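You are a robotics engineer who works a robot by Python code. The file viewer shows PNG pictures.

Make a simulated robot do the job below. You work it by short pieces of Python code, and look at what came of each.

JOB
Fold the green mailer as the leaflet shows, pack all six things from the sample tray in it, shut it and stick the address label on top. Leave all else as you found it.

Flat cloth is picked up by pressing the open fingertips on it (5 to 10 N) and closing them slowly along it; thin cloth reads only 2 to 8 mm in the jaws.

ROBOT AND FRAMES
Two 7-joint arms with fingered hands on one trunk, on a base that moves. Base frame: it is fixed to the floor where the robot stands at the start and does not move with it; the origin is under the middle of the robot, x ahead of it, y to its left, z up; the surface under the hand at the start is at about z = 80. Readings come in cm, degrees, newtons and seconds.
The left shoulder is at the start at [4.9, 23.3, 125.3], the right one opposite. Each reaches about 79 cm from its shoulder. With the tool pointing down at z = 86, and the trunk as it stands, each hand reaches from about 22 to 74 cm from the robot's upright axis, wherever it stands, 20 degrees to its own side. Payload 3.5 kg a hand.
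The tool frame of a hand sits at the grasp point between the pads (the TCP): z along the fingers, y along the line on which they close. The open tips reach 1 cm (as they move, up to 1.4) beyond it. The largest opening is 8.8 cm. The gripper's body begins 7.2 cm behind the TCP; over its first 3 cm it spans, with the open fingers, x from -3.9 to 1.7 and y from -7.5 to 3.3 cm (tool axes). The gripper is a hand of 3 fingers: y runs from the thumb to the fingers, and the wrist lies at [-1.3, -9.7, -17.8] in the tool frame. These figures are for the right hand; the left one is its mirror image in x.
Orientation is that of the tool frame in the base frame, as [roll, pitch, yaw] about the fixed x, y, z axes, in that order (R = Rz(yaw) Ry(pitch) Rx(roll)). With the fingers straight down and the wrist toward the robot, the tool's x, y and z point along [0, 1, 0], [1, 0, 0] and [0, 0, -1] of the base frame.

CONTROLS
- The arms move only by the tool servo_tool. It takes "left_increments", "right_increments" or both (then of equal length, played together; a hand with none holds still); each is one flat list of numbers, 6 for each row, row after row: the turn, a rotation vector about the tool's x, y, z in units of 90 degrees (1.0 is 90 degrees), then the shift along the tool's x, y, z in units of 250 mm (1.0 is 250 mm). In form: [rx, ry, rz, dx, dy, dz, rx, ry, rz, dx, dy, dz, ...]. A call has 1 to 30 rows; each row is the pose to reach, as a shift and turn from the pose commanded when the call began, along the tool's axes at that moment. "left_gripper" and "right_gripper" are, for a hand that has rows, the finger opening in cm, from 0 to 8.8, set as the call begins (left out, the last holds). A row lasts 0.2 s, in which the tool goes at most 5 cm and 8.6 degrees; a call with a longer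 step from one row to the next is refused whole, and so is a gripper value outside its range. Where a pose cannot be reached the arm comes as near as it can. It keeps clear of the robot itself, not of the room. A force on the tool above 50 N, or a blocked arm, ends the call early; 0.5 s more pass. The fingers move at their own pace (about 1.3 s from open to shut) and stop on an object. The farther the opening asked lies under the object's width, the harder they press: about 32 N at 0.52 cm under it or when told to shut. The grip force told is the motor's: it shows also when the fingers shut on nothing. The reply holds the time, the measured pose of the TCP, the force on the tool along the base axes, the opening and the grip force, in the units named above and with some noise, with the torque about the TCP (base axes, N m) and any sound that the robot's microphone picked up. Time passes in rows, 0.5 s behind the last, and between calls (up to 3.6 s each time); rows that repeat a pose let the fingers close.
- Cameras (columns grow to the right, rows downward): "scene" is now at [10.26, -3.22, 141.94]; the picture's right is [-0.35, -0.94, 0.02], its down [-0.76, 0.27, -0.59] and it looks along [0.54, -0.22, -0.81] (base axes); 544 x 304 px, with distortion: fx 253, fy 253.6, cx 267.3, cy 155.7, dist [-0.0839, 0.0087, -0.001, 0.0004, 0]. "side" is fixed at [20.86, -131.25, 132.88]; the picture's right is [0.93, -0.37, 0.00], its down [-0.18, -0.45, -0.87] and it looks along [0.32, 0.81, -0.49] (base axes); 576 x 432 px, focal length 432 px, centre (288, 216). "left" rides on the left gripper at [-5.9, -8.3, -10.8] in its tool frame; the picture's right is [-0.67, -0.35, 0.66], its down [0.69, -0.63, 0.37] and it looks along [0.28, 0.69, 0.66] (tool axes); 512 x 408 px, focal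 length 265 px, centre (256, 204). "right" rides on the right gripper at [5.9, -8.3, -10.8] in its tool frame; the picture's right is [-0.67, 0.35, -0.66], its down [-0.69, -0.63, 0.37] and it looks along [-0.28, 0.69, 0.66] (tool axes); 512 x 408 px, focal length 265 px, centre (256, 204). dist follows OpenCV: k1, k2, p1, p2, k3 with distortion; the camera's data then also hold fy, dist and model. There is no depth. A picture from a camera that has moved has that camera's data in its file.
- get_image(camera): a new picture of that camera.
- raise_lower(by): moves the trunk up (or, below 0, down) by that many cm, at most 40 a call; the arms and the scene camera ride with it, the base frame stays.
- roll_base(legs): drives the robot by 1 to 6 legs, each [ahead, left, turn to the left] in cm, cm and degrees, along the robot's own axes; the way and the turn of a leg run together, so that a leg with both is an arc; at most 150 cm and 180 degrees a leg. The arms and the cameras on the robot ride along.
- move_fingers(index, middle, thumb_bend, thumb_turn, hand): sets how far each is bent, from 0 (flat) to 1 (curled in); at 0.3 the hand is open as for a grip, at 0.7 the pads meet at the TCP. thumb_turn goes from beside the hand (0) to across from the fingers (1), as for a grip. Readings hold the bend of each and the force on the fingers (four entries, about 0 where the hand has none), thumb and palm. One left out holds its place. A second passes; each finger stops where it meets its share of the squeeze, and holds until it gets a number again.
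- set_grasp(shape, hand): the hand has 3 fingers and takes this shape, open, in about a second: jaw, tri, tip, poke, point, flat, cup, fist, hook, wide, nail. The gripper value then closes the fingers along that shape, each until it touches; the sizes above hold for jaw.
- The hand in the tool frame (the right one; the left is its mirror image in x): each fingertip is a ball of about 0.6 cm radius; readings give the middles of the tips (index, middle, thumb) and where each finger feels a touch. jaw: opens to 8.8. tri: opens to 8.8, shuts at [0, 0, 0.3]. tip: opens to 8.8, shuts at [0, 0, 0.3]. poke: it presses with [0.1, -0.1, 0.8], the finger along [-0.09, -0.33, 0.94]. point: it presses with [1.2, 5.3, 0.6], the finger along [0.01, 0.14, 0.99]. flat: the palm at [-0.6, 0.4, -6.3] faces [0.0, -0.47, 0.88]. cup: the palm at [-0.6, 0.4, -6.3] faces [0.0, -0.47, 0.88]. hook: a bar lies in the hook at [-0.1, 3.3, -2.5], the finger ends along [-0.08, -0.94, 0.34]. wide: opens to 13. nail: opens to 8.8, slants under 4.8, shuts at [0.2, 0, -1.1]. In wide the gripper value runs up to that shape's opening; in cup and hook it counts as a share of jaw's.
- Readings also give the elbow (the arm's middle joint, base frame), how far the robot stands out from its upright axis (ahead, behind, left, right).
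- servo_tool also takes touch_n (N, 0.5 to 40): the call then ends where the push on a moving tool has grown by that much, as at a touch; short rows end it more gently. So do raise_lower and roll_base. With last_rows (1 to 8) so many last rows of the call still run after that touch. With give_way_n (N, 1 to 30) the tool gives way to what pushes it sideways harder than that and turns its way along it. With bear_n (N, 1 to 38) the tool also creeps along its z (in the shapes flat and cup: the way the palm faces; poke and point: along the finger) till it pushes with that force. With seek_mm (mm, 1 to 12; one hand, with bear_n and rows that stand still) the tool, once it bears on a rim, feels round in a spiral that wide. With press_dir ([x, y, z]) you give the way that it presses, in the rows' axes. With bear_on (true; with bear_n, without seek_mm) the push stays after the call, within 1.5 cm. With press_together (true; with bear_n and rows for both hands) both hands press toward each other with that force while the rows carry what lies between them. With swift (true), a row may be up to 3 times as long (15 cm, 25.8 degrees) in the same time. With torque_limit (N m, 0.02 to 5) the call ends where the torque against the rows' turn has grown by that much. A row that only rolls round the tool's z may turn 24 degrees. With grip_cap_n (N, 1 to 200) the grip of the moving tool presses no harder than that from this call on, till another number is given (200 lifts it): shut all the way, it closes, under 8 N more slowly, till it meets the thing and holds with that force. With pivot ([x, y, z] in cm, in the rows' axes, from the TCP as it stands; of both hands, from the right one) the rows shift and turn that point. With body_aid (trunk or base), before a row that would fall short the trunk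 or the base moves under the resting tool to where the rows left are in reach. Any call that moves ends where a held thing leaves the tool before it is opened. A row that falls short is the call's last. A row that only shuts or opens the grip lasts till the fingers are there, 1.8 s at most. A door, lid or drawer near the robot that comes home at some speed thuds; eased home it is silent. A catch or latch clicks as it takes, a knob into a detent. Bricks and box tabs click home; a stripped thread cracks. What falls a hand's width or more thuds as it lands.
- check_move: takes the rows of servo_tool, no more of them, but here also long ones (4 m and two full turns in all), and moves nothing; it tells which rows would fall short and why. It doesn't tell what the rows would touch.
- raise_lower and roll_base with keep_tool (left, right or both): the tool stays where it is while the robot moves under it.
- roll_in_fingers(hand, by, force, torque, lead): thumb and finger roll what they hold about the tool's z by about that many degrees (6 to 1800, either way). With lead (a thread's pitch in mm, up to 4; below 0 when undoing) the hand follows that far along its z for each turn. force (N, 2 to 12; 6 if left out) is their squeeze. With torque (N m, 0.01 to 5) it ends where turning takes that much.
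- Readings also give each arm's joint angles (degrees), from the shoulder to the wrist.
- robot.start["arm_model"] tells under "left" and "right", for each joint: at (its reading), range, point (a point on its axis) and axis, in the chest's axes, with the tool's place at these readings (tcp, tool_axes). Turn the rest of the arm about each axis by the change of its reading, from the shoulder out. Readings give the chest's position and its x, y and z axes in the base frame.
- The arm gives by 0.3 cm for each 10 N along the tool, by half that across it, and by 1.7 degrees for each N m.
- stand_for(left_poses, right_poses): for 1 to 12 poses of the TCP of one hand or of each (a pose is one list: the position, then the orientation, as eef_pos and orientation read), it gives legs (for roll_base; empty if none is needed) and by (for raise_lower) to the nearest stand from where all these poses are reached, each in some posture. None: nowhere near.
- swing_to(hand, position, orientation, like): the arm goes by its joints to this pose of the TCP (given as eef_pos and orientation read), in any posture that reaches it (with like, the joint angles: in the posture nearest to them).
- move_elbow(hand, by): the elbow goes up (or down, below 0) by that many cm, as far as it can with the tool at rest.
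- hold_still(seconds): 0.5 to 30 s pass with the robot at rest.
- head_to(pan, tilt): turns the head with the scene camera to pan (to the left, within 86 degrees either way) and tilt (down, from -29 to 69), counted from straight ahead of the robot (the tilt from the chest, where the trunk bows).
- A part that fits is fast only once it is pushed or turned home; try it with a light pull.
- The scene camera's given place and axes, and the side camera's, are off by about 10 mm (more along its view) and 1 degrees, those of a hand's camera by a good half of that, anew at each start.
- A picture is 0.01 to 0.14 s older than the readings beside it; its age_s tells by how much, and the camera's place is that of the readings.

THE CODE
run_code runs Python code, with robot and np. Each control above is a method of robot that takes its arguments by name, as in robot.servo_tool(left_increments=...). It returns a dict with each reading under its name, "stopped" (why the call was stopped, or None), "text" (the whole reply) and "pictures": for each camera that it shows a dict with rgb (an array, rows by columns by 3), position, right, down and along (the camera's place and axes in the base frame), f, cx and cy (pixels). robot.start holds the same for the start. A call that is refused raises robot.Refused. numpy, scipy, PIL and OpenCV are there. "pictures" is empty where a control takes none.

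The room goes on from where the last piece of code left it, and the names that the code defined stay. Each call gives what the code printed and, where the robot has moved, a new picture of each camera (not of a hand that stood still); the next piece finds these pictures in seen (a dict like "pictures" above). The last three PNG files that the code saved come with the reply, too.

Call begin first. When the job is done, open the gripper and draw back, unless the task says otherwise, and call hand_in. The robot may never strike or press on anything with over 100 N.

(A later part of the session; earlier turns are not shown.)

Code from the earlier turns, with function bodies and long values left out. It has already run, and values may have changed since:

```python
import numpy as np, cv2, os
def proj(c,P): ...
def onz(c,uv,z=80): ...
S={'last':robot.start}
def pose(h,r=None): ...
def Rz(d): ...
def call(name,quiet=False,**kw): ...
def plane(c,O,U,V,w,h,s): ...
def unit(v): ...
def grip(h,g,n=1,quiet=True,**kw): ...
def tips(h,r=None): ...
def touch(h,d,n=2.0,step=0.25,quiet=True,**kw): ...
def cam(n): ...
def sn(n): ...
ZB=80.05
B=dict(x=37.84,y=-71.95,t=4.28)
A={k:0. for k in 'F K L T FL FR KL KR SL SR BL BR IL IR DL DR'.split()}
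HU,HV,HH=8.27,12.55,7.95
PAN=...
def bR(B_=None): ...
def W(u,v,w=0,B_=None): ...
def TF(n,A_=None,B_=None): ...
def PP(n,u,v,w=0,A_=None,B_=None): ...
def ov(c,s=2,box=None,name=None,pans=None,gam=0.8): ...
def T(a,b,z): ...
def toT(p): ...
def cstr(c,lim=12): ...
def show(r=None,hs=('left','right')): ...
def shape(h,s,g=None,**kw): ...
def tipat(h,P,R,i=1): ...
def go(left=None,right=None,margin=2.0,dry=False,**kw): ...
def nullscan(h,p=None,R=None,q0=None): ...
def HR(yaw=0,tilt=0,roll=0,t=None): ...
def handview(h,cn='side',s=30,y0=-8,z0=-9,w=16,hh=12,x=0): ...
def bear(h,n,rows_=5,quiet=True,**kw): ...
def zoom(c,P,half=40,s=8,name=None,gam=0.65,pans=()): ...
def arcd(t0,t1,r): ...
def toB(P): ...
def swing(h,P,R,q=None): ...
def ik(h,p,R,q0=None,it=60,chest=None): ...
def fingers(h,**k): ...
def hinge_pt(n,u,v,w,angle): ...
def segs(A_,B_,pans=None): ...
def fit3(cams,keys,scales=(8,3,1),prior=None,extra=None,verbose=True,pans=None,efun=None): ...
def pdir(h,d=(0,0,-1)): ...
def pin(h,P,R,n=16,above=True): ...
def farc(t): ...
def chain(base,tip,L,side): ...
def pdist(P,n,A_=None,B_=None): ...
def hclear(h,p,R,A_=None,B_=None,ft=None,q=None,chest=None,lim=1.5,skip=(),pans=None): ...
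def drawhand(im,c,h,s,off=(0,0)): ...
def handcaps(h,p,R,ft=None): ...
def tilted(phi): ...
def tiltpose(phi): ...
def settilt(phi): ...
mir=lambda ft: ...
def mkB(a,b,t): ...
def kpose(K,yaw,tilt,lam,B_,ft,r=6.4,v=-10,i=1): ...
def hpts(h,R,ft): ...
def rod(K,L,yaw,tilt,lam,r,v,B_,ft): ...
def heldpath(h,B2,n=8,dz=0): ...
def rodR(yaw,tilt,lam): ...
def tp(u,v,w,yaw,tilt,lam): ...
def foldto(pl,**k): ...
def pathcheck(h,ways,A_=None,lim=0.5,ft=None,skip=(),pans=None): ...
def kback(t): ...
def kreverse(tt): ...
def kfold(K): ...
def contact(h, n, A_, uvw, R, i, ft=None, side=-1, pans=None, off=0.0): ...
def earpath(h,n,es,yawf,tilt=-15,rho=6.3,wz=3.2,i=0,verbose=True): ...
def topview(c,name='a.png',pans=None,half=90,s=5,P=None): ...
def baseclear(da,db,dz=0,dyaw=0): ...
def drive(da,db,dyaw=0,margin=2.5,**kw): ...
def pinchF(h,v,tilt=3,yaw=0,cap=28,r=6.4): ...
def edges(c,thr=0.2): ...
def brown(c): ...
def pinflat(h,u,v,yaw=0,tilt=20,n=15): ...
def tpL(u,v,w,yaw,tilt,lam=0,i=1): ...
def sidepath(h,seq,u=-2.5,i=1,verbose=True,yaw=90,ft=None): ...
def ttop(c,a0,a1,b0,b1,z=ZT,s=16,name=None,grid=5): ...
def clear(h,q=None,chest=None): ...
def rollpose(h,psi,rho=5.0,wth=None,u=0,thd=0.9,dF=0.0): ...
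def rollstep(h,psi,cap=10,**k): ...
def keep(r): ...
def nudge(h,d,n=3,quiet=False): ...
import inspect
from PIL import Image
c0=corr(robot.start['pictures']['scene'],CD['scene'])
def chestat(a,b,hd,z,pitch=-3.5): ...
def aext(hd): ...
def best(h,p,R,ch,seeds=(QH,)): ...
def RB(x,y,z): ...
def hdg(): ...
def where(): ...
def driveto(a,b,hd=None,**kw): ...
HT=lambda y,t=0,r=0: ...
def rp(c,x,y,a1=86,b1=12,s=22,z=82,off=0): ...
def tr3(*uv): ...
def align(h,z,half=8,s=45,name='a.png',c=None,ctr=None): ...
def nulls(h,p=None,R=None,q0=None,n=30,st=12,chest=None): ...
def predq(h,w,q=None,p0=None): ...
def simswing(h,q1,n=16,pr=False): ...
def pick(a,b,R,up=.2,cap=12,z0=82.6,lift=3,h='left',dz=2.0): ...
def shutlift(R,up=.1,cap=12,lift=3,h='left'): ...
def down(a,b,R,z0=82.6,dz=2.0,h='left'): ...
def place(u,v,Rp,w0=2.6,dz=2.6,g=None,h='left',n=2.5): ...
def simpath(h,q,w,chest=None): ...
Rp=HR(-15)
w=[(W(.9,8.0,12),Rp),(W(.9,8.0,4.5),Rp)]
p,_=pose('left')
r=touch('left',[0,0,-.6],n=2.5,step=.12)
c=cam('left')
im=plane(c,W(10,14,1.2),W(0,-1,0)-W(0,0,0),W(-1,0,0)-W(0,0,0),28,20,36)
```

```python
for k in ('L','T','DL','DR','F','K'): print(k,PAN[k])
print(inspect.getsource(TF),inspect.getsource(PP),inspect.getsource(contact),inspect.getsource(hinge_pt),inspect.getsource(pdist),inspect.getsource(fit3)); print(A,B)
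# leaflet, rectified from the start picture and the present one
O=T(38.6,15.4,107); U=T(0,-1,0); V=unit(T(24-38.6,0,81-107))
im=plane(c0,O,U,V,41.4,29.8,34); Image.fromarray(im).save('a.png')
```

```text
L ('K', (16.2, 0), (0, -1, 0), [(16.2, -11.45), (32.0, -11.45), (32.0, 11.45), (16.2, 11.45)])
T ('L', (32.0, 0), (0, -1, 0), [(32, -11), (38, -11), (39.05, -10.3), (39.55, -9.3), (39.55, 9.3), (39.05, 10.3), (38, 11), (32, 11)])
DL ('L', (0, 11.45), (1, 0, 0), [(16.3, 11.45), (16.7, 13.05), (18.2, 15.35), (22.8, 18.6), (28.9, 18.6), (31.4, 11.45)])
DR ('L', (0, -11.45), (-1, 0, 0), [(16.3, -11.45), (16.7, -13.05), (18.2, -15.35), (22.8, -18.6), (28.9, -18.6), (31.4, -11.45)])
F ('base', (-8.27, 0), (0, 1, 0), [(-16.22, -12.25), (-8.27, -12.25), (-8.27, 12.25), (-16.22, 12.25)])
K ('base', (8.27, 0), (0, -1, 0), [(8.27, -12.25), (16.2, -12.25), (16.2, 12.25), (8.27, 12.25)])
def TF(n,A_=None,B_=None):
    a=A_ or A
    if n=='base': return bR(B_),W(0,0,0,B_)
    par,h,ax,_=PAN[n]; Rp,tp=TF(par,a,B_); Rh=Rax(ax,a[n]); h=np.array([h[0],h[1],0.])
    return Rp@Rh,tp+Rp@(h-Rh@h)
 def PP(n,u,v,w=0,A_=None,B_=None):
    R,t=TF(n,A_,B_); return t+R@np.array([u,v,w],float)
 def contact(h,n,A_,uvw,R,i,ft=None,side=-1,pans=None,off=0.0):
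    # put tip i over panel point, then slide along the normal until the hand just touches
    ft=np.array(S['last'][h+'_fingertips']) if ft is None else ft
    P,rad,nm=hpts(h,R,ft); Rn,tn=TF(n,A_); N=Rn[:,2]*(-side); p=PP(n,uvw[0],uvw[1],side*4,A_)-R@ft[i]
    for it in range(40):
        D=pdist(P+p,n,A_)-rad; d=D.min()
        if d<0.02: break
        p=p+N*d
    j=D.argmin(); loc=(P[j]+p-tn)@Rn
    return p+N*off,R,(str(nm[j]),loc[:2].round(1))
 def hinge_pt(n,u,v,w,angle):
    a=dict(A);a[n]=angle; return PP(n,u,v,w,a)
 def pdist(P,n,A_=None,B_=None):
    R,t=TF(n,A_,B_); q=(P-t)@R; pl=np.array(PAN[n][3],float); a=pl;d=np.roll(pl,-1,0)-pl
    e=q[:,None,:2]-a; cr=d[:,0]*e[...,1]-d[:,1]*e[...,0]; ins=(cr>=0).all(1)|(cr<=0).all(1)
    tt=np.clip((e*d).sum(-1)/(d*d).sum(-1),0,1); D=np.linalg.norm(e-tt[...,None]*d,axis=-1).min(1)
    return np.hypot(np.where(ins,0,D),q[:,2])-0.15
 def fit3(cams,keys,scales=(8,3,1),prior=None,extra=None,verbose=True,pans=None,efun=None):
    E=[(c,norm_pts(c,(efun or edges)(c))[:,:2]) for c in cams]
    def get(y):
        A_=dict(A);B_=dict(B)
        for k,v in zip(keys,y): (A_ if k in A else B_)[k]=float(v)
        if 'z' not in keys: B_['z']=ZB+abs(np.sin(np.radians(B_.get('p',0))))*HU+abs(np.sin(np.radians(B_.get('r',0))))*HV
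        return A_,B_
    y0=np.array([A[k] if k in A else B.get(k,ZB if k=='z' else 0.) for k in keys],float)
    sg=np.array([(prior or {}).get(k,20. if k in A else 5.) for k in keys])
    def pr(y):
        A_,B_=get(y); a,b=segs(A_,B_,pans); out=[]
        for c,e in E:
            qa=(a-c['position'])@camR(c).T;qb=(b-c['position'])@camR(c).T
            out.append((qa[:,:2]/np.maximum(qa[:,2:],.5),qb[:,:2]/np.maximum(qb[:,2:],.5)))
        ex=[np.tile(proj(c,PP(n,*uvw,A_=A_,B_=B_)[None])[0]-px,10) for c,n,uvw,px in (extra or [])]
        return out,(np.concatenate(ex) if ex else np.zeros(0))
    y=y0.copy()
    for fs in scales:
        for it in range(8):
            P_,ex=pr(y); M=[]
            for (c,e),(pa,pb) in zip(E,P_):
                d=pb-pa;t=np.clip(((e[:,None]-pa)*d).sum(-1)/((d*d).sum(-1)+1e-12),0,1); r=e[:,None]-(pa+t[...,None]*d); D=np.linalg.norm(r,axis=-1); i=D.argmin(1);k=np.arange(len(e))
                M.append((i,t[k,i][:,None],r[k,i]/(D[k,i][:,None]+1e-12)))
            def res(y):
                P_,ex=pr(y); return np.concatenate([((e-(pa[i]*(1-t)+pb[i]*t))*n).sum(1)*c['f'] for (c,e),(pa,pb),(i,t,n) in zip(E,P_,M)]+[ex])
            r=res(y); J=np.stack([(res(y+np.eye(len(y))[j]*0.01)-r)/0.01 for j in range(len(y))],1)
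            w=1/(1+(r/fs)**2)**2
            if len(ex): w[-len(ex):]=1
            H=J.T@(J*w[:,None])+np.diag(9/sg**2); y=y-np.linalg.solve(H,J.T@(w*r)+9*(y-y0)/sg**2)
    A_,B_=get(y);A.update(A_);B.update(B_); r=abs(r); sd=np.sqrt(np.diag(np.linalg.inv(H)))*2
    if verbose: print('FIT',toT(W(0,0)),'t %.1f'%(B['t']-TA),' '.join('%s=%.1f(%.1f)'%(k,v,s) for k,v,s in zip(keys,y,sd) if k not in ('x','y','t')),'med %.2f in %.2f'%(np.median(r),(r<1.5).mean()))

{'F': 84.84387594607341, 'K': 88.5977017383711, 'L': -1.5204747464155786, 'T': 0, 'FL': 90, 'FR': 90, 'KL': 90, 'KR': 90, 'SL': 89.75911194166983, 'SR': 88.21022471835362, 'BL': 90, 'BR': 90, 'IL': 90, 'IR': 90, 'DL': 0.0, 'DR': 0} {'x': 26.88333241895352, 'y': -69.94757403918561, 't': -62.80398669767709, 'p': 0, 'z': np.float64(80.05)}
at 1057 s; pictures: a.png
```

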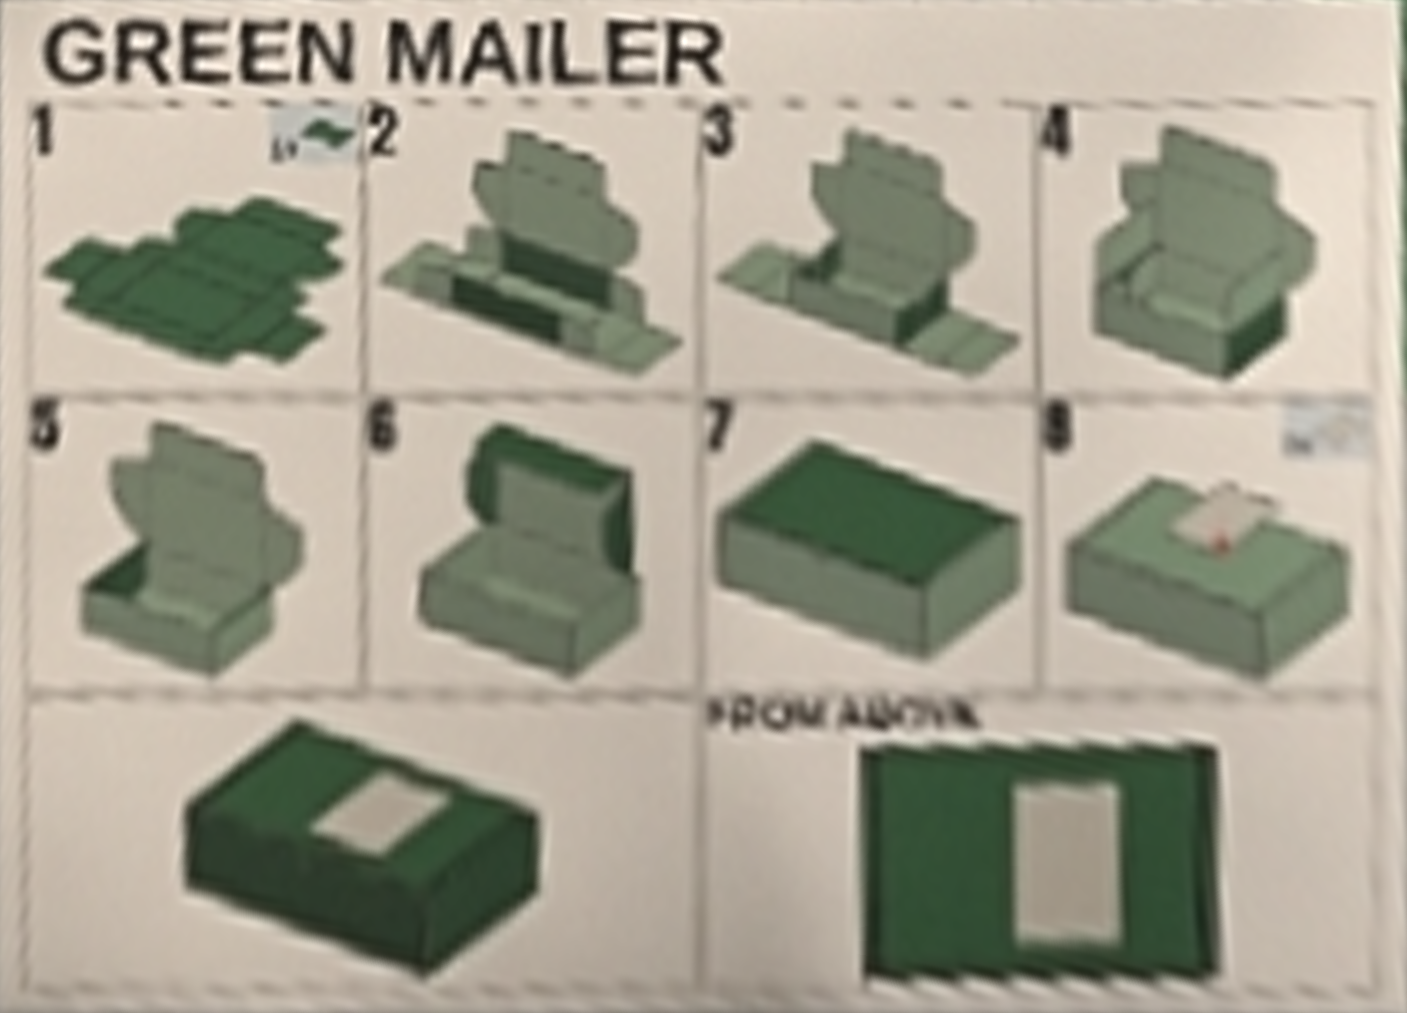

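```python
c=cam('left')
def fromrect(x,y,z0,z): # point of the last rectified picture at true height z
    return toB(onz(c,proj(c,W(10-y/36,14-x/36,z0)[None])[0],ZB+z))
e1=(fromrect(530,580,1.2,1.1)+fromrect(551,612,1.2,1.1))/2; e2=(fromrect(812,421,1.2,1.1)+fromrect(832,456,1.2,1.1))/2
ctr=(e1+e2)/2; d=e1-e2; yw=np.degrees(np.arctan2(d[1],d[0]))-90; print(e1,e2,ctr,yw)
ctr=ctr+.2*np.array([np.cos(np.radians(yw)),np.sin(np.radians(yw)),0])
grip('left',2.7);grip('left',2.7)
Rp=HR(yw,4); w=[(W(-3,0,14),HR(10,3)),(W(ctr[0],ctr[1],10),Rp),(W(ctr[0],ctr[1],4.2),Rp)]
R2=HR(8,4)
print(pathcheck('left',w+[(W(ctr[0],ctr[1],1.3),Rp),(W(-3.3,-5,1.5),R2)],lim=1.0),go(left=w+[(W(ctr[0],ctr[1],1.3),Rp)],dry=True))
go(left=w,step=2); align('left',81.1,half=7,s=50)
```

```text
[-6.53 -1.02  1.1 ] [-2.14 -8.87  1.1 ] [-4.33 -4.94  1.1 ] 29.226787545917333
DRY left ikerr 0.0 [  86   17 -110   90   66  -78  143] leaflet:10.4(upper) table:5.9(palm) mutual 6.8
{'base/idx2': (0.1, '16/20'), 'base/mid2': (0.1, '16/20'), 'base/th2': (0.3, '16/20'), 'base/mid1': (0.7, '16/20'), 'table/idx2': (0.4, '16/20'), 'table/mid2': (0.4, '16/20')} []
L T [ 34.46 -62.77  84.09] box [-4.08 -4.9   4.04] F [0.2, -0.4, -0.3] w 2.65 ff [0.1, 0.1, 0.0, 0.1, 0.0, 0.0] j [89, 19, -108, 94, 70, -80, 144]
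at 1062 s; pictures: scene, left, side, a.png
```

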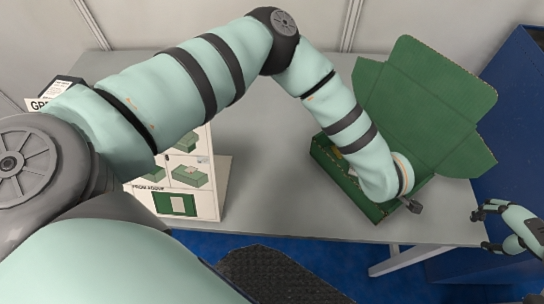

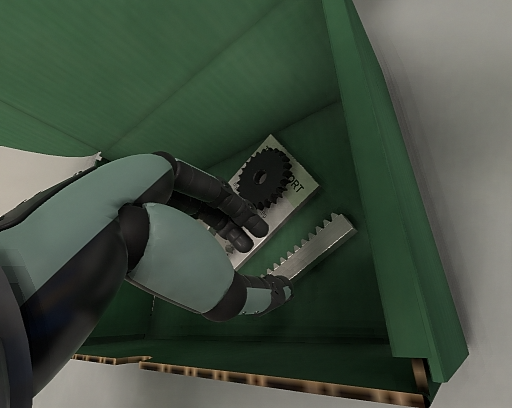

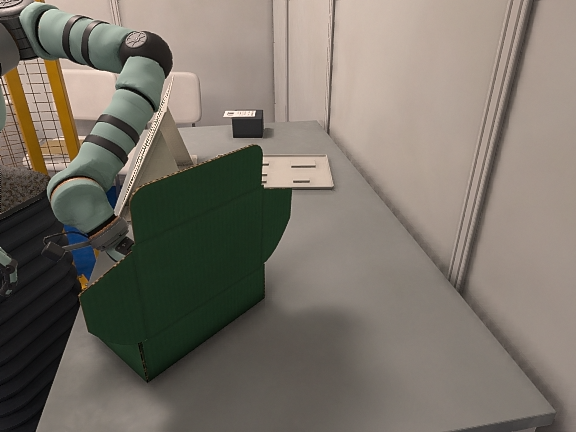

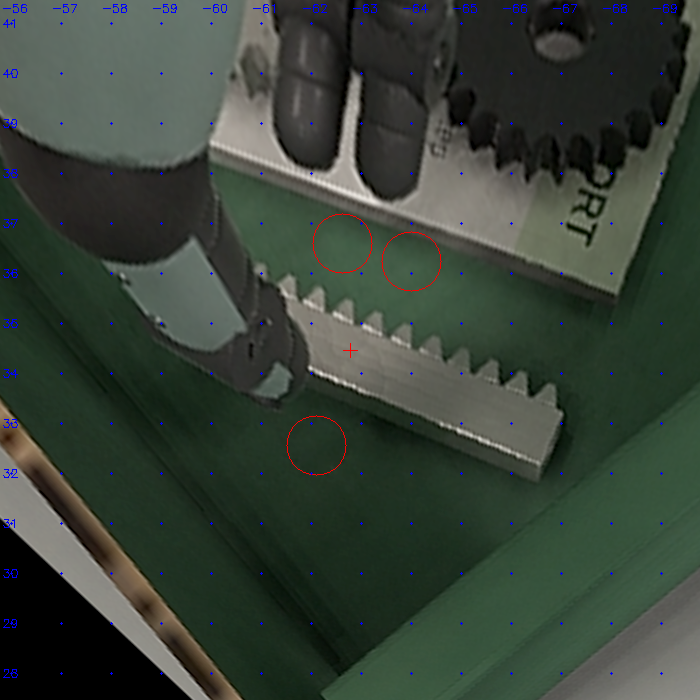

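```python
go(left=(W(-4.05,-4.9,2.2),Rp),quiet=True,step=1); r=go(left=(W(-4.05,-4.9,.8),Rp),step=.15,touch_n=2,quiet=True); z=toB(pose('left')[0])[2]; print(z)
grip('left',0,grip_cap_n=8); print(S['last']['left_grip_width'],S['last'].get('left_touch'))
go(left=[(W(-4.05,-4.9,z+.15),Rp),(W(-3.35,-4.8,z+.15),R2)],step=.3,dstep=2.5); print(S['last'].get('left_touch'))
grip('left',2.3);grip('left',2.3)
go(left=[(W(-3.35,-4.8,11),R2),(W(-5,4,19),HR(-10))],step=2); c=cam('left')
im=plane(c,W(10,14,1.1),W(0,-1,0)-W(0,0,0),W(-1,0,0)-W(0,0,0),28,20,36); Image.fromarray((255*(im/255.)**.7).astype(np.uint8)).save('b.png')
```

```text
1.240000000000009
1.23 [[-0.54, 0.81, 0.43], [1.0, 0.86, 0.3], [-0.03, -0.8, 0.23]]
L T [ 35.12 -63.37  81.71] box [-3.19 -4.77  1.66] F [-0.1, -0.1, 5.0] w 0.9 ff [5.6, 0.6, 0.0, 0.0, 10.2, 0.1] j [85, 22, -110, 92, 54, -62, 122] table:6.6(palm)
[[-0.65, 0.62, 0.33], [0.86, 0.38, 0.31], [0.13, -0.84, 0.8]]
L T [ 40.67 -56.48  98.97] box [-5.03  3.88 18.92] F [-0.5, 0.4, 0.7] w 2.24 ff [0.1, 0.0, 0.1, 0.1, 0.0, 0.0] j [103, 54, -108, 116, 63, -46, 88]
at 1074 s; pictures: scene, left, side, b.png
```

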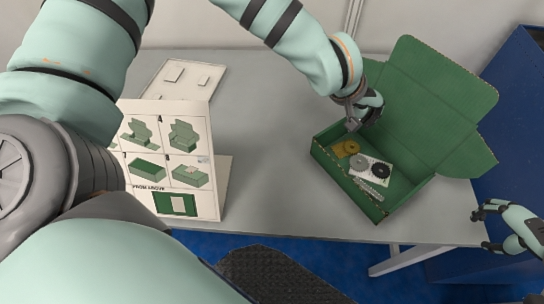

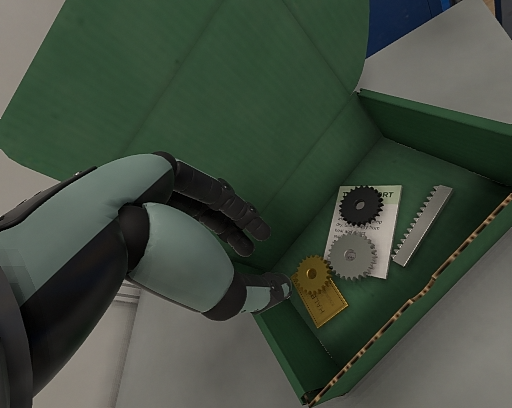

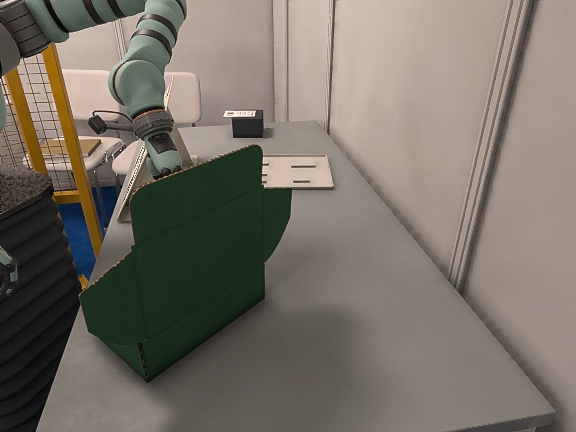

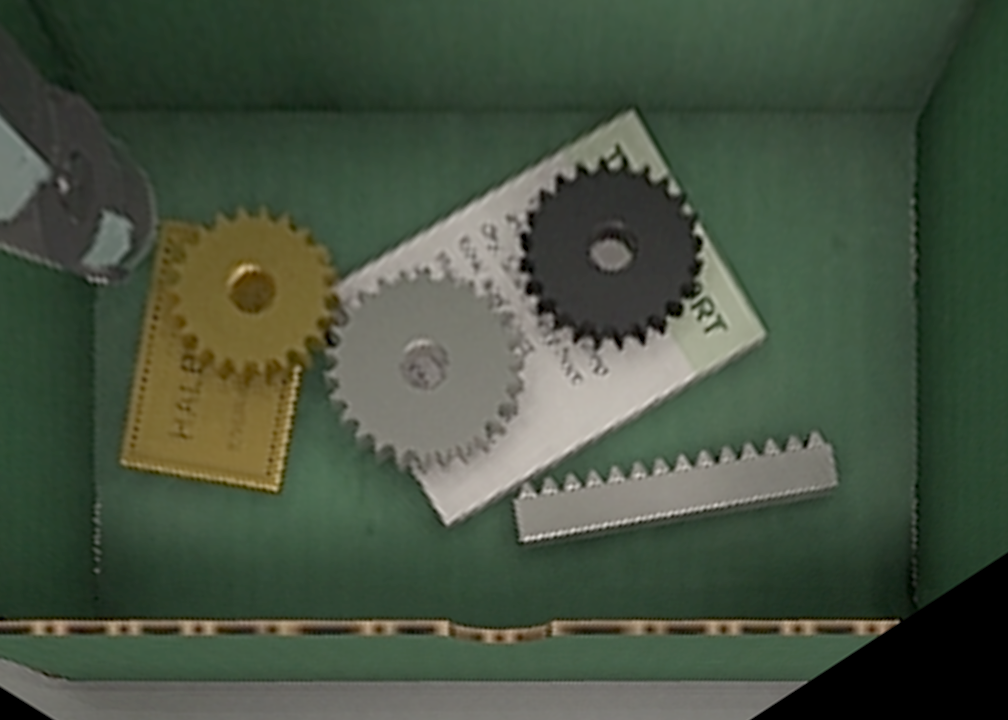

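```python
def rotB(uv,dt,B0=None):
    B0=B0 or B; c=W(uv[0],uv[1],0,B0); p=c+Rz(dt)@(W(0,0,0,B0)-c); return dict(B0,x=p[0],y=p[1],t=B0['t']+dt)
def heldrot(h,uv,dt,n=8,dz=0):
    p,R=pose(h); c=W(uv[0],uv[1],0); return [(c+Rz(dt*f)@(p-c)+[0,0,dz],Rz(dt*f)@R) for f in np.linspace(0,1,n+1)[1:]]
grip('left',4.0);grip('left',4.0)
go(left=(PP('F',-HU-6.4,7,-.1)+[0,0,7],HR(0,3)),quiet=True)
pinchF('left',7)
w=heldrot('left',(6,-6),31,dz=.15); B2=rotB((6,-6),31); print(toT(W(0,0,0,B2)),[toT(W(u,v,0,B2)).round(1) for u in(-8.3,) for v in (12.5,-12.5)],go(left=w,dry=True))
print(toT(PP('DR',26,-18.6,0,B_=B2)),toT(pose('right')[0]))
```

```text
L T [ 40.64 -51.35  86.21] box [-9.02  7.1   6.16] F [0.54, -1.63, 0.12] w 0.01 ff [18.5, 9.7, 0.0, 0.0, 27.2, 0.0] j [84, 51, -110, 113, 43, -54, 107] leaflet:5.6(fore2)
DRY left ikerr 0.0 [  80   30 -103  118   68 -104  160] leaflet:5.3(fore) table:11.0(palm) mutual 15.7
[ 36.37 -63.59  80.05] [array([ 32.8, -49. ,  80. ]), array([ 24.3, -72.5,  80. ])] []
[ 38.5  -84.13  97.76] [ 19.48 -75.55  98.64]
at 1080 s; pictures: scene, left, side
```

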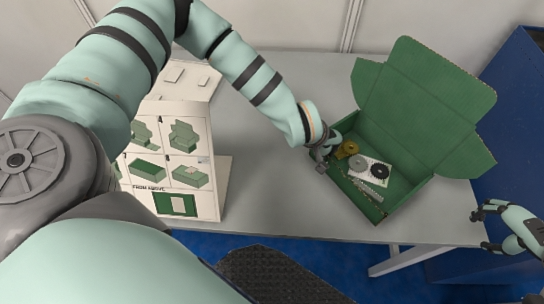

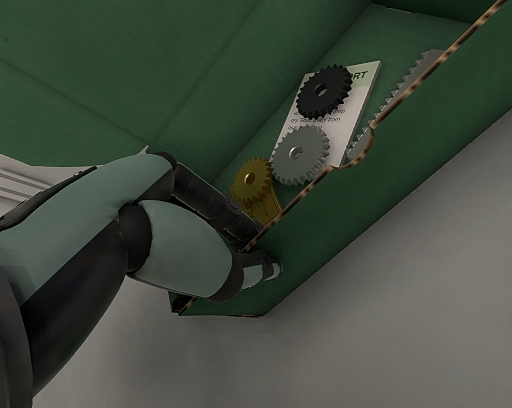

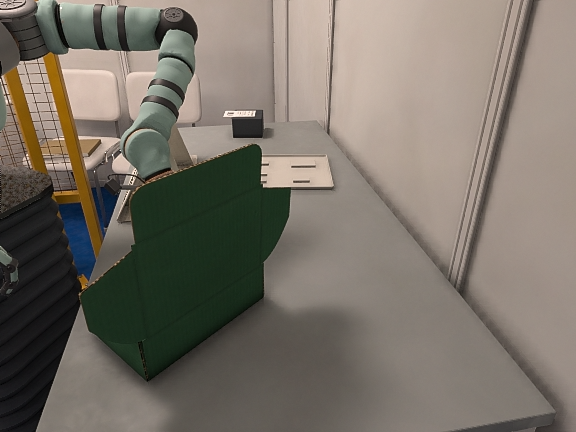

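```python
w=heldrot('left',(4,-2),31,dz=.1); B2=rotB((4,-2),31); print(toT(W(0,0,0,B2)),go(left=w,dry=True))
go(left=w,step=.6,dstep=2); B.update(B2)
cs=cam('scene');cd=cam('side');cr=cam('right')
fit3([cs,cd,cr],['x','y','t','L','F'],scales=(12,5,2))
ov(cs,4,(280,10,520,240),'a.png'); ov(cd,3,(40,110,340,410),'b.png')
```

```text
DRY left ikerr 0.0 [  81   32 -103  116   66  -98  155] leaflet:5.5(fore) table:10.9(palm) mutual 15.4
[ 38.73 -63.96  80.05] []
L T [ 32.53 -54.32  86.28] box [-11.85  -1.07   6.23] F [1.4, -0.6, -1.7] w 0.01 ff [15.5, 11.7, 0.0, 0.0, 27.1, 0.0] j [81, 33, -103, 117, 66, -99, 156] leaflet:7.0(upper)
FIT [ 36.6  -64.26  80.05] t -29.2 L=-3.1(0.1) F=88.3(0.2) med 0.80 in 0.70
at 1084 s; pictures: scene, left, side, a.png, b.png
```

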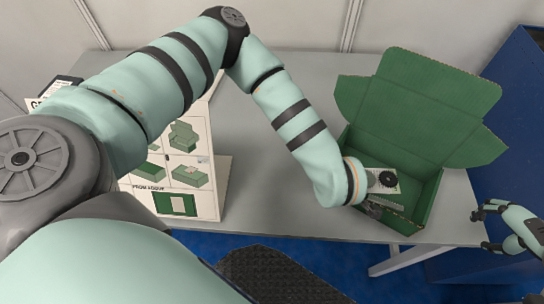

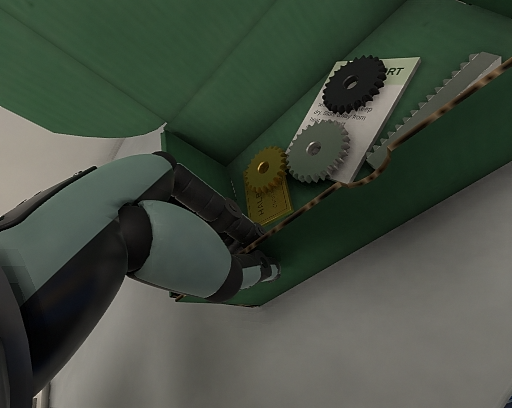

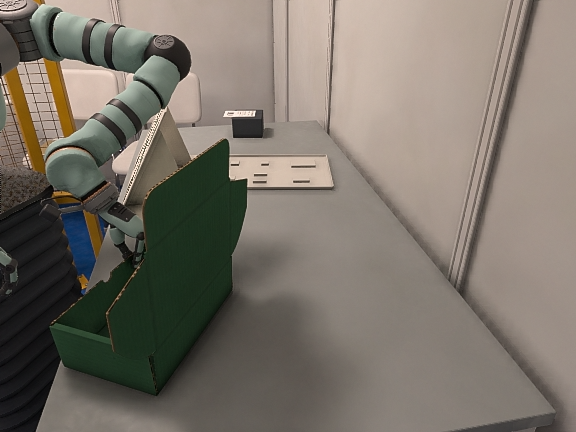

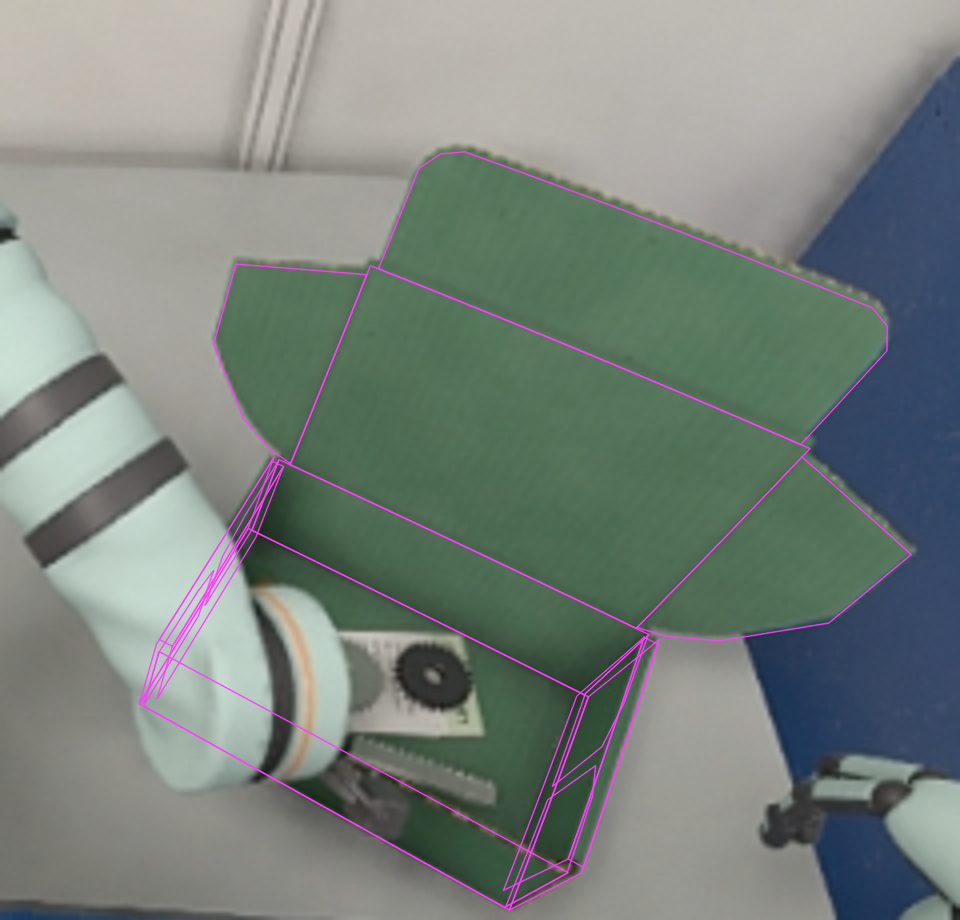

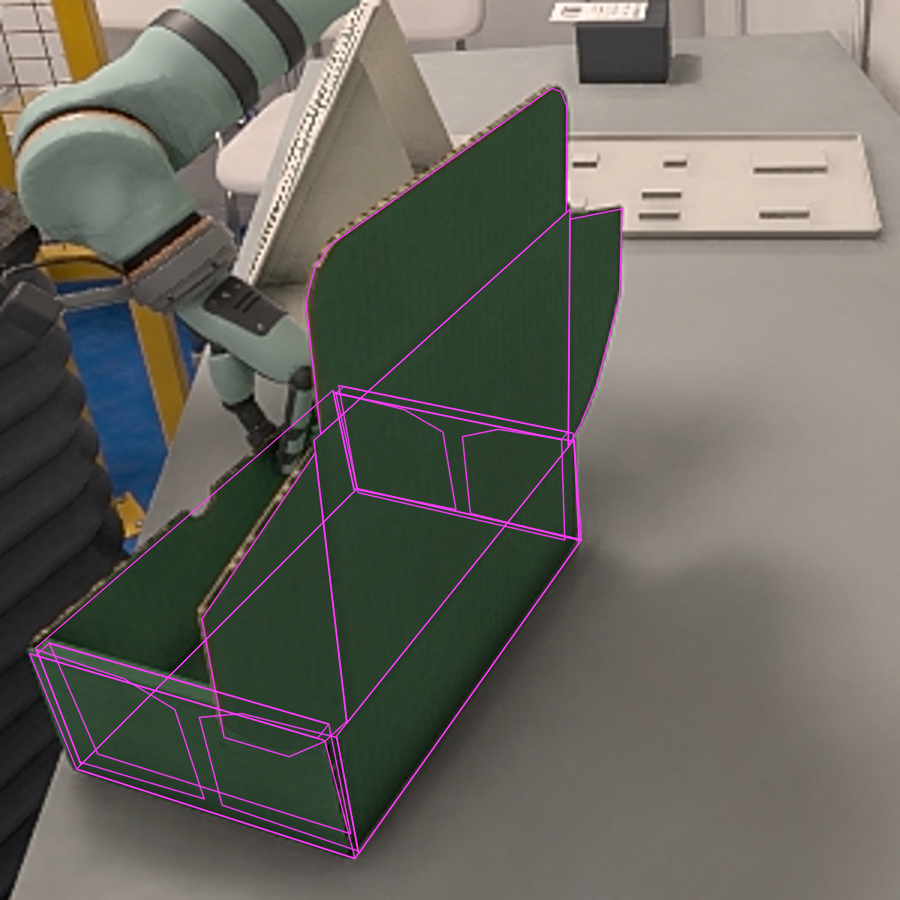

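```python
p,R=pose('left'); w=[(p+T(2,5,0),Rz(4)@R)]; print(go(left=w,dry=True))
go(left=w,step=.5,dstep=2); d=T(2,5,0); B['x']+=d[0];B['y']+=d[1]
cs=cam('scene');cd=cam('side');cr=cam('right')
fit3([cs,cd,cr],['x','y','t','L','F'],scales=(12,5,2))
grip('left',4.0,grip_cap_n=200);grip('left',4.0)
p,R=pose('left'); go(left=[(p+[0,0,8],R),(W(-8,12,26),HR(-5))],quiet=True)
cs=cam('scene');cd=cam('side');cr=cam('right');cl=cam('left')
fit3([cs,cd,cr,cl],['x','y','t','L','F','K'],scales=(5,2))
ov(cs,4,(260,10,500,240),'a.png'); ov(cd,3,(40,110,340,410),'b.png')
```

```text
DRY left ikerr 0.0 [  79   41 -105  123   63  -99  159] leaflet:5.0(fore) table:11.0(palm) mutual 17.5
[]
L T [ 34.57 -49.34  86.45] box [-9.05 12.03  6.4 ] F [-0.4, -1.0, -0.4] w 0.01 ff [12.5, 16.9, 0.0, 0.1, 29.1, 0.0] j [80, 41, -106, 123, 63, -99, 159] leaflet:5.2(fore)
FIT [ 37.69 -59.62  80.05] t -33.8 L=-3.0(0.1) F=88.0(0.2) med 0.91 in 0.69
FIT [ 37.55 -59.72  80.05] t -33.7 L=-0.6(0.5) F=87.7(0.2) K=86.7(0.4) med 1.05 in 0.63
at 1091 s; pictures: scene, left, side, a.png, b.png
```

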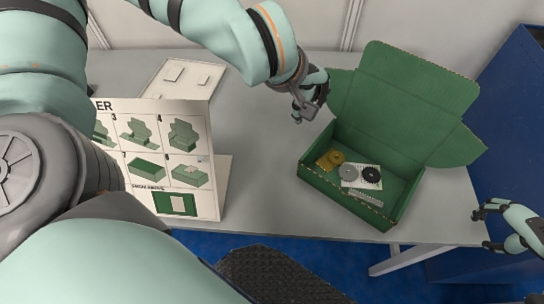

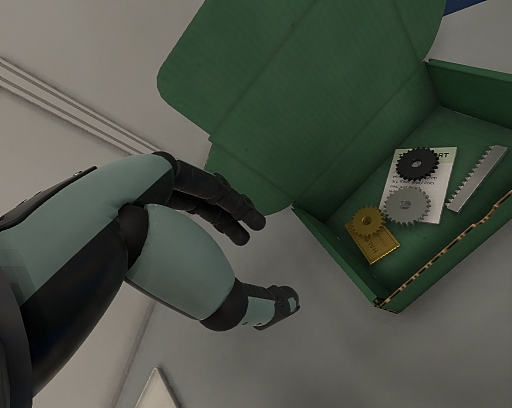

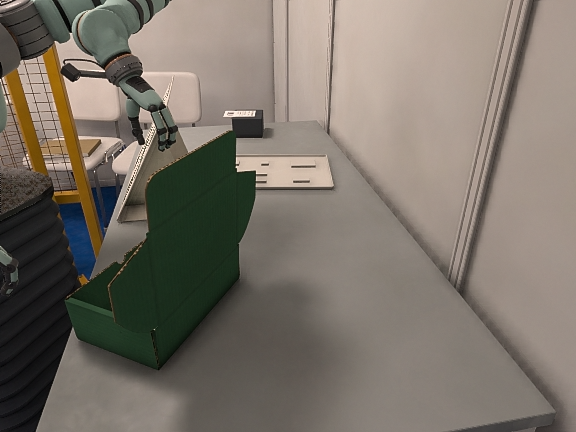

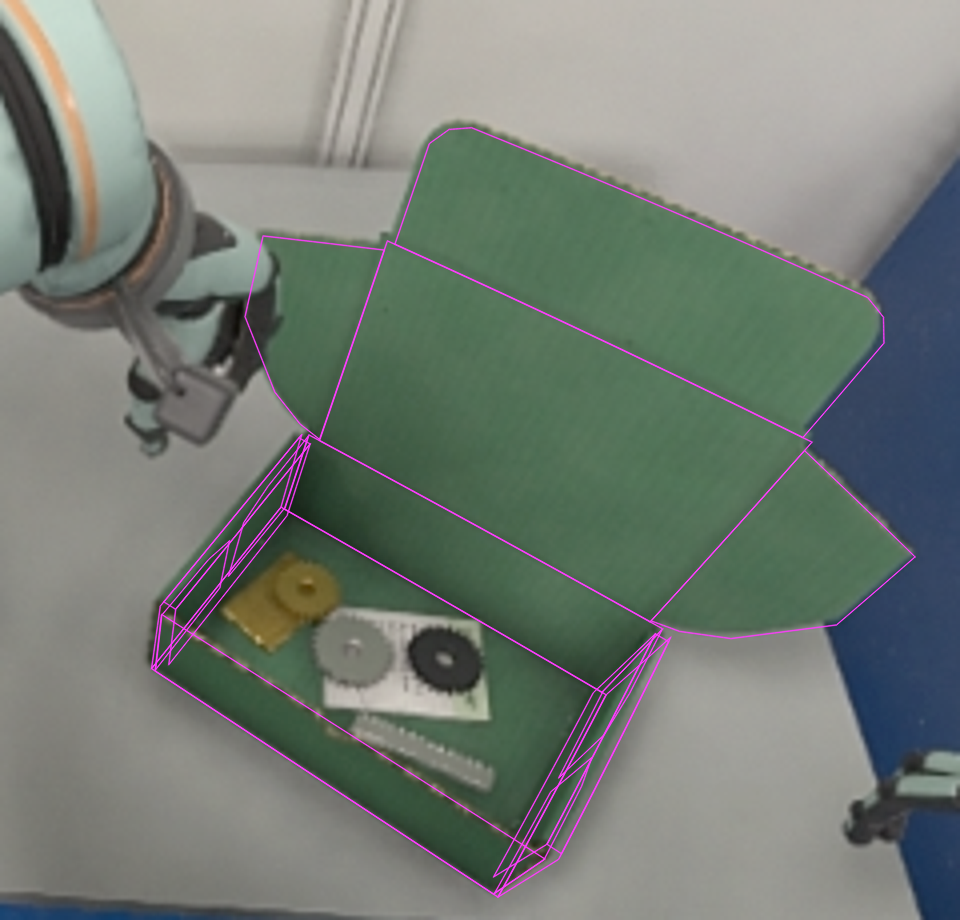

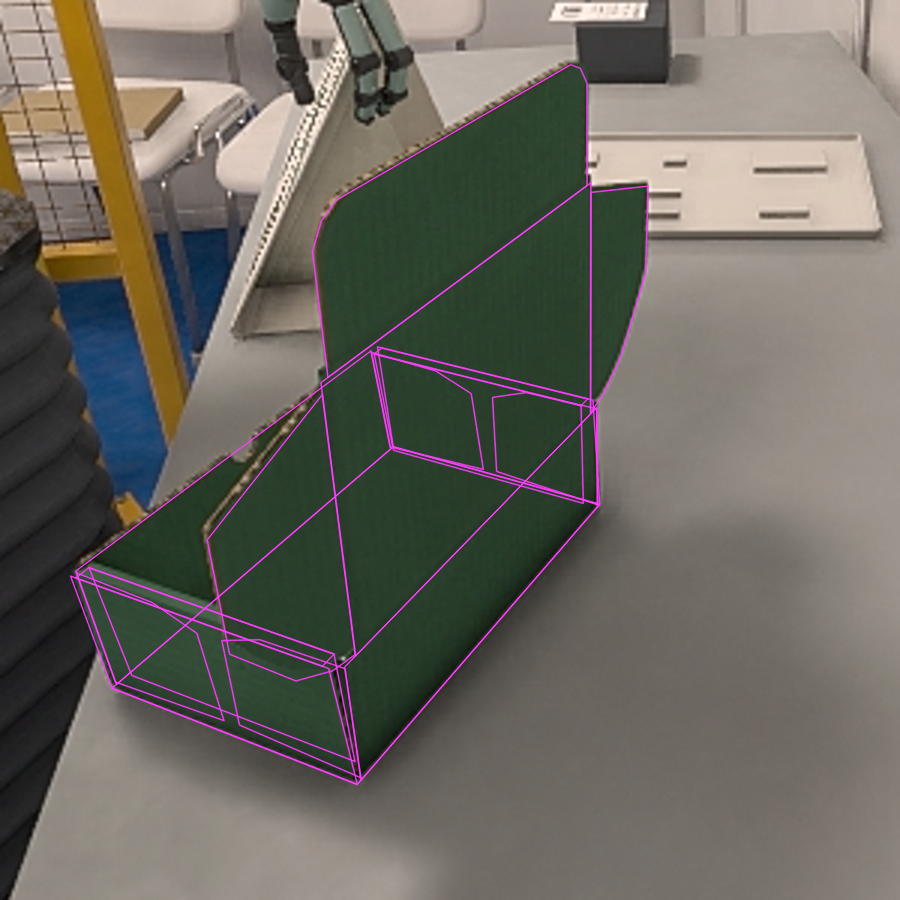

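```python
a0,b0,h0=where(); print(baseclear(-8-a0,-47-b0,0,10))
driveto(-8,-47,-20); show(); call('head_to',quiet=True,pan=0,tilt=48)
```

```text
{}
robot [ -7.73 -47.08   0.  ] -19.8 None
L T [ 33.83 -45.07 105.98] box [-11.23  10.12  25.93] F [-0.1, 0.5, 0.3] w 3.95 ff [0.0, 0.0, 0.0, 0.1, 0.0, 0.1] j [98, 76, -90, 143, 79, -80, 112] 
R T [ 21.25 -78.23  98.92] box [ -3.27 -24.44  18.87] F [0.3, 1.1, 0.4] w 3.03 ff [0.0, 0.0, 0.0, 0.0, 0.0, 0.0] j [12, 12, 7, 138, 85, -128, 31]
at 1094 s; pictures: scene, right, left, side
```

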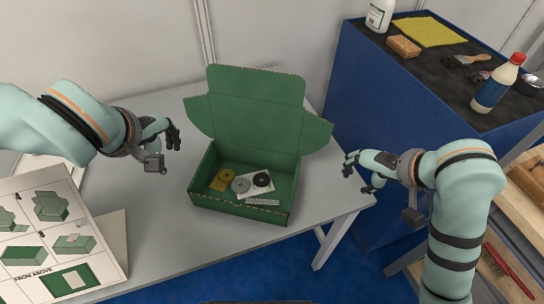

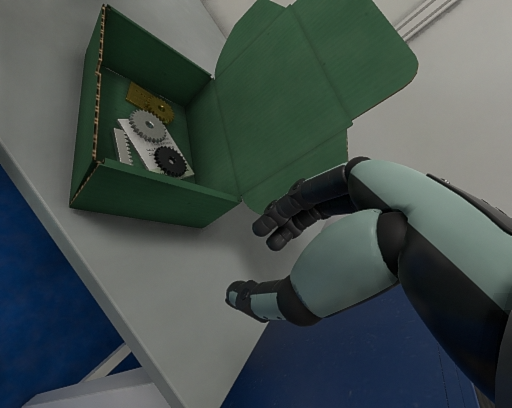

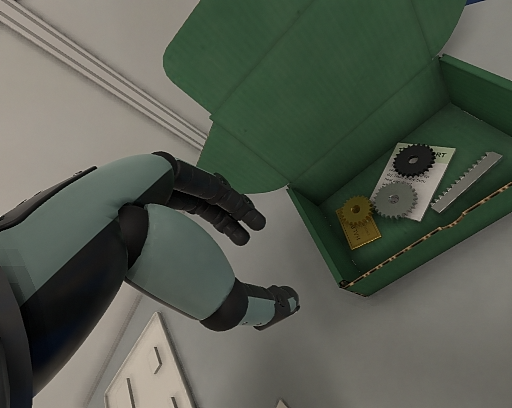

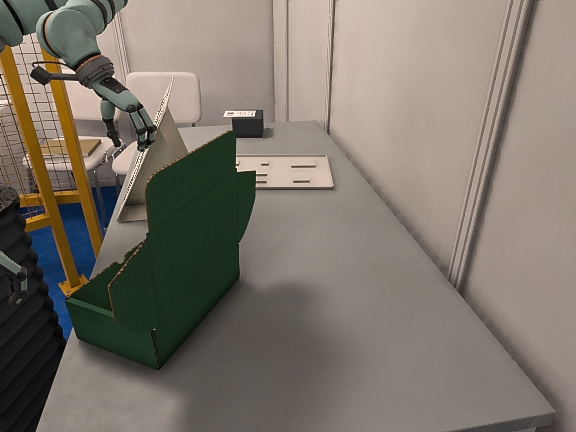

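```python
w=[(W(-5,20,25),HR(-10))]; print(go(left=w,dry=True),pathcheck('left',w,lim=2)); go(left=w,quiet=True); shape('left','flat')
shape('right','flat'); ftR=np.array(S['last']['right_fingertips']); ftL=np.array(S['last']['left_fingertips']); print(ftR,ftL)
R=HR(10,25); w=[tipat('right',W(-11.5,-14,16),R),tipat('right',W(-11.5,-10,8),R),tipat('right',W(-10.5,-9.5,3.5),R)]
print(go(right=w,dry=True),pathcheck('right',w,lim=1.2)); go(right=w)
w=[tipat('right',W(-5.0,-8.7,3.5),R)]; go(right=w,step=.4); p,_=pose('right')
go(right=[(p+bR(B)@np.array([-2,0,0]),R),(p+bR(B)@np.array([-4,0,12]),R)],quiet=True)
B.update(rotB((0,8),11))
cs=cam('scene');cd=cam('side');cr=cam('right');cl=cam('left')
fit3([cs,cd,cr,cl],['x','y','t','L','F','K'],scales=(12,5,2))
ov(cs,4,(150,20,390,250),'a.png'); ov(cd,3,(40,110,340,410),'b.png')
```

```text
DRY left ikerr 0.0 [ 90  85 -90 121  86 -50  55] leaflet:10.0(wrist) mutual 30.6
[] {}
[[ 0.97  8.14 -2.06]
 [-0.91  8.93 -1.67]
 [ 3.39  4.73 -4.04]] [[-0.99  8.05 -2.08]
 [ 0.93  8.89 -1.59]
 [-3.42  4.7  -3.89]]
DRY right ikerr 2.0 [  38   22  -65  123   84 -140  144] table:8.8(palm) mutual 20.9
[('right', 'ik', np.float64(2.036307780031433), array([  38,   22,  -65,  123,   84, -140,  144]))] {}
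Traceback (most recent call last):
  File "code179", line 4, in <module>
    print(go(right=w,dry=True),pathcheck('right',w,lim=1.2)); go(right=w)
                                                              ~~^^^^^^^^^
  File "code25", line 41, in go
    if bad: raise Unsafe(str(bad))
            ^^^^^^^^^^^^^^^^^^^^^^
Unsafe: [('right', 'ik', np.float64(2.036307780031433), array([  38,   22,  -65,  123,   84, -140,  144]))]
at 1100 s; pictures: scene, right, left, side
```

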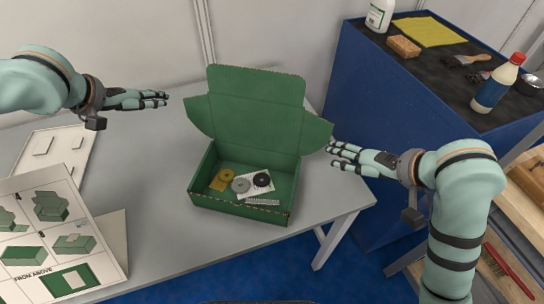

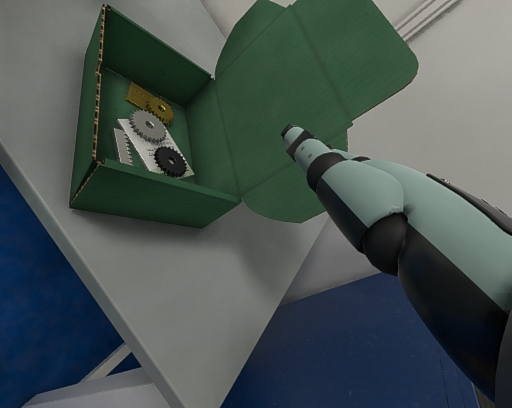

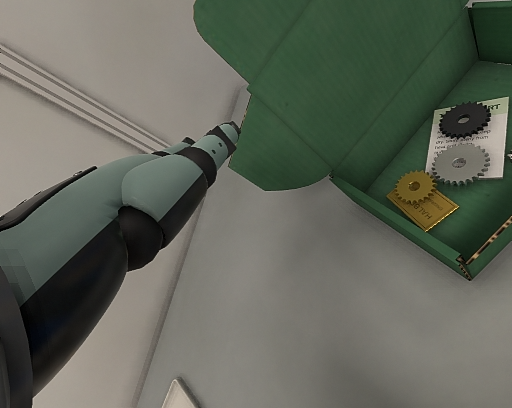

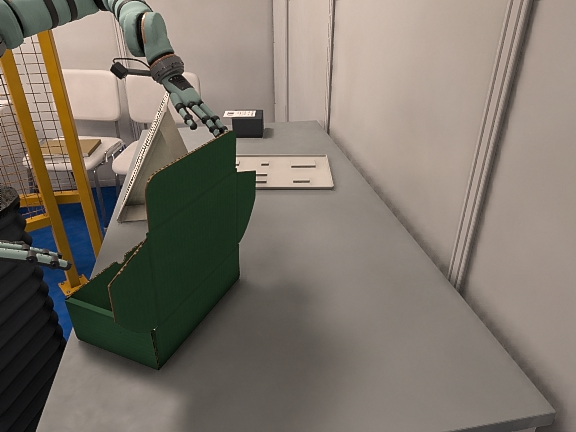

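```python
driveto(-16,-47)
R=HR(15,25); w=[tipat('right',W(-11.5,-16,11),R),tipat('right',W(-11.5,-10,6),R),tipat('right',W(-10.5,-9.5,3.5),R)]
print(go(right=w,dry=True),pathcheck('right',w,lim=1.2)); go(right=w)
w=[tipat('right',W(-5.0,-8.7,3.5),R)]; go(right=w,step=.4); p,_=pose('right')
go(right=[(p+bR(B)@np.array([-2,0,0]),R),(p+bR(B)@np.array([-3,0,9]),R)],quiet=True)
B.update(rotB((0,8),11))
cs=cam('scene');cd=cam('side');cr=cam('right');cl=cam('left')
fit3([cs,cd,cr,cl],['x','y','t','L','F','K'],scales=(12,5,2))
ov(cs,4,(150,10,390,240),'a.png'); ov(cd,3,(40,110,340,410),'b.png')
```

```text
robot [-16.4  -47.19   0.  ] -19.9 None
DRY right ikerr 0.0 [  30    7  -44  106   71 -142  113] table:8.8(palm) mutual 17.5
[] {}
R T [ 15.48 -58.15  85.74] box [-19.22 -10.95   5.69] F [-0.4, 0.2, -0.3] w 0.02 ff [0.0, 0.0, 0.0, 0.0, 0.0, 0.0] j [44, 18, -59, 108, 79, -129, 122] 
R T [ 20.49 -60.58  85.85] box [-13.7  -10.19   5.8 ] F [0.1, 0.9, 0.1] w 0.02 ff [0.0, 0.1, 0.0, 0.0, 0.0, 0.1] j [47, 18, -54, 97, 77, -121, 110] 
FIT [ 40.08 -60.93  80.05] t -24.8 L=-1.4(0.6) F=87.8(0.2) K=87.3(0.4) med 0.80 in 0.71
at 1111 s; pictures: scene, right, left, side, a.png, b.png
```

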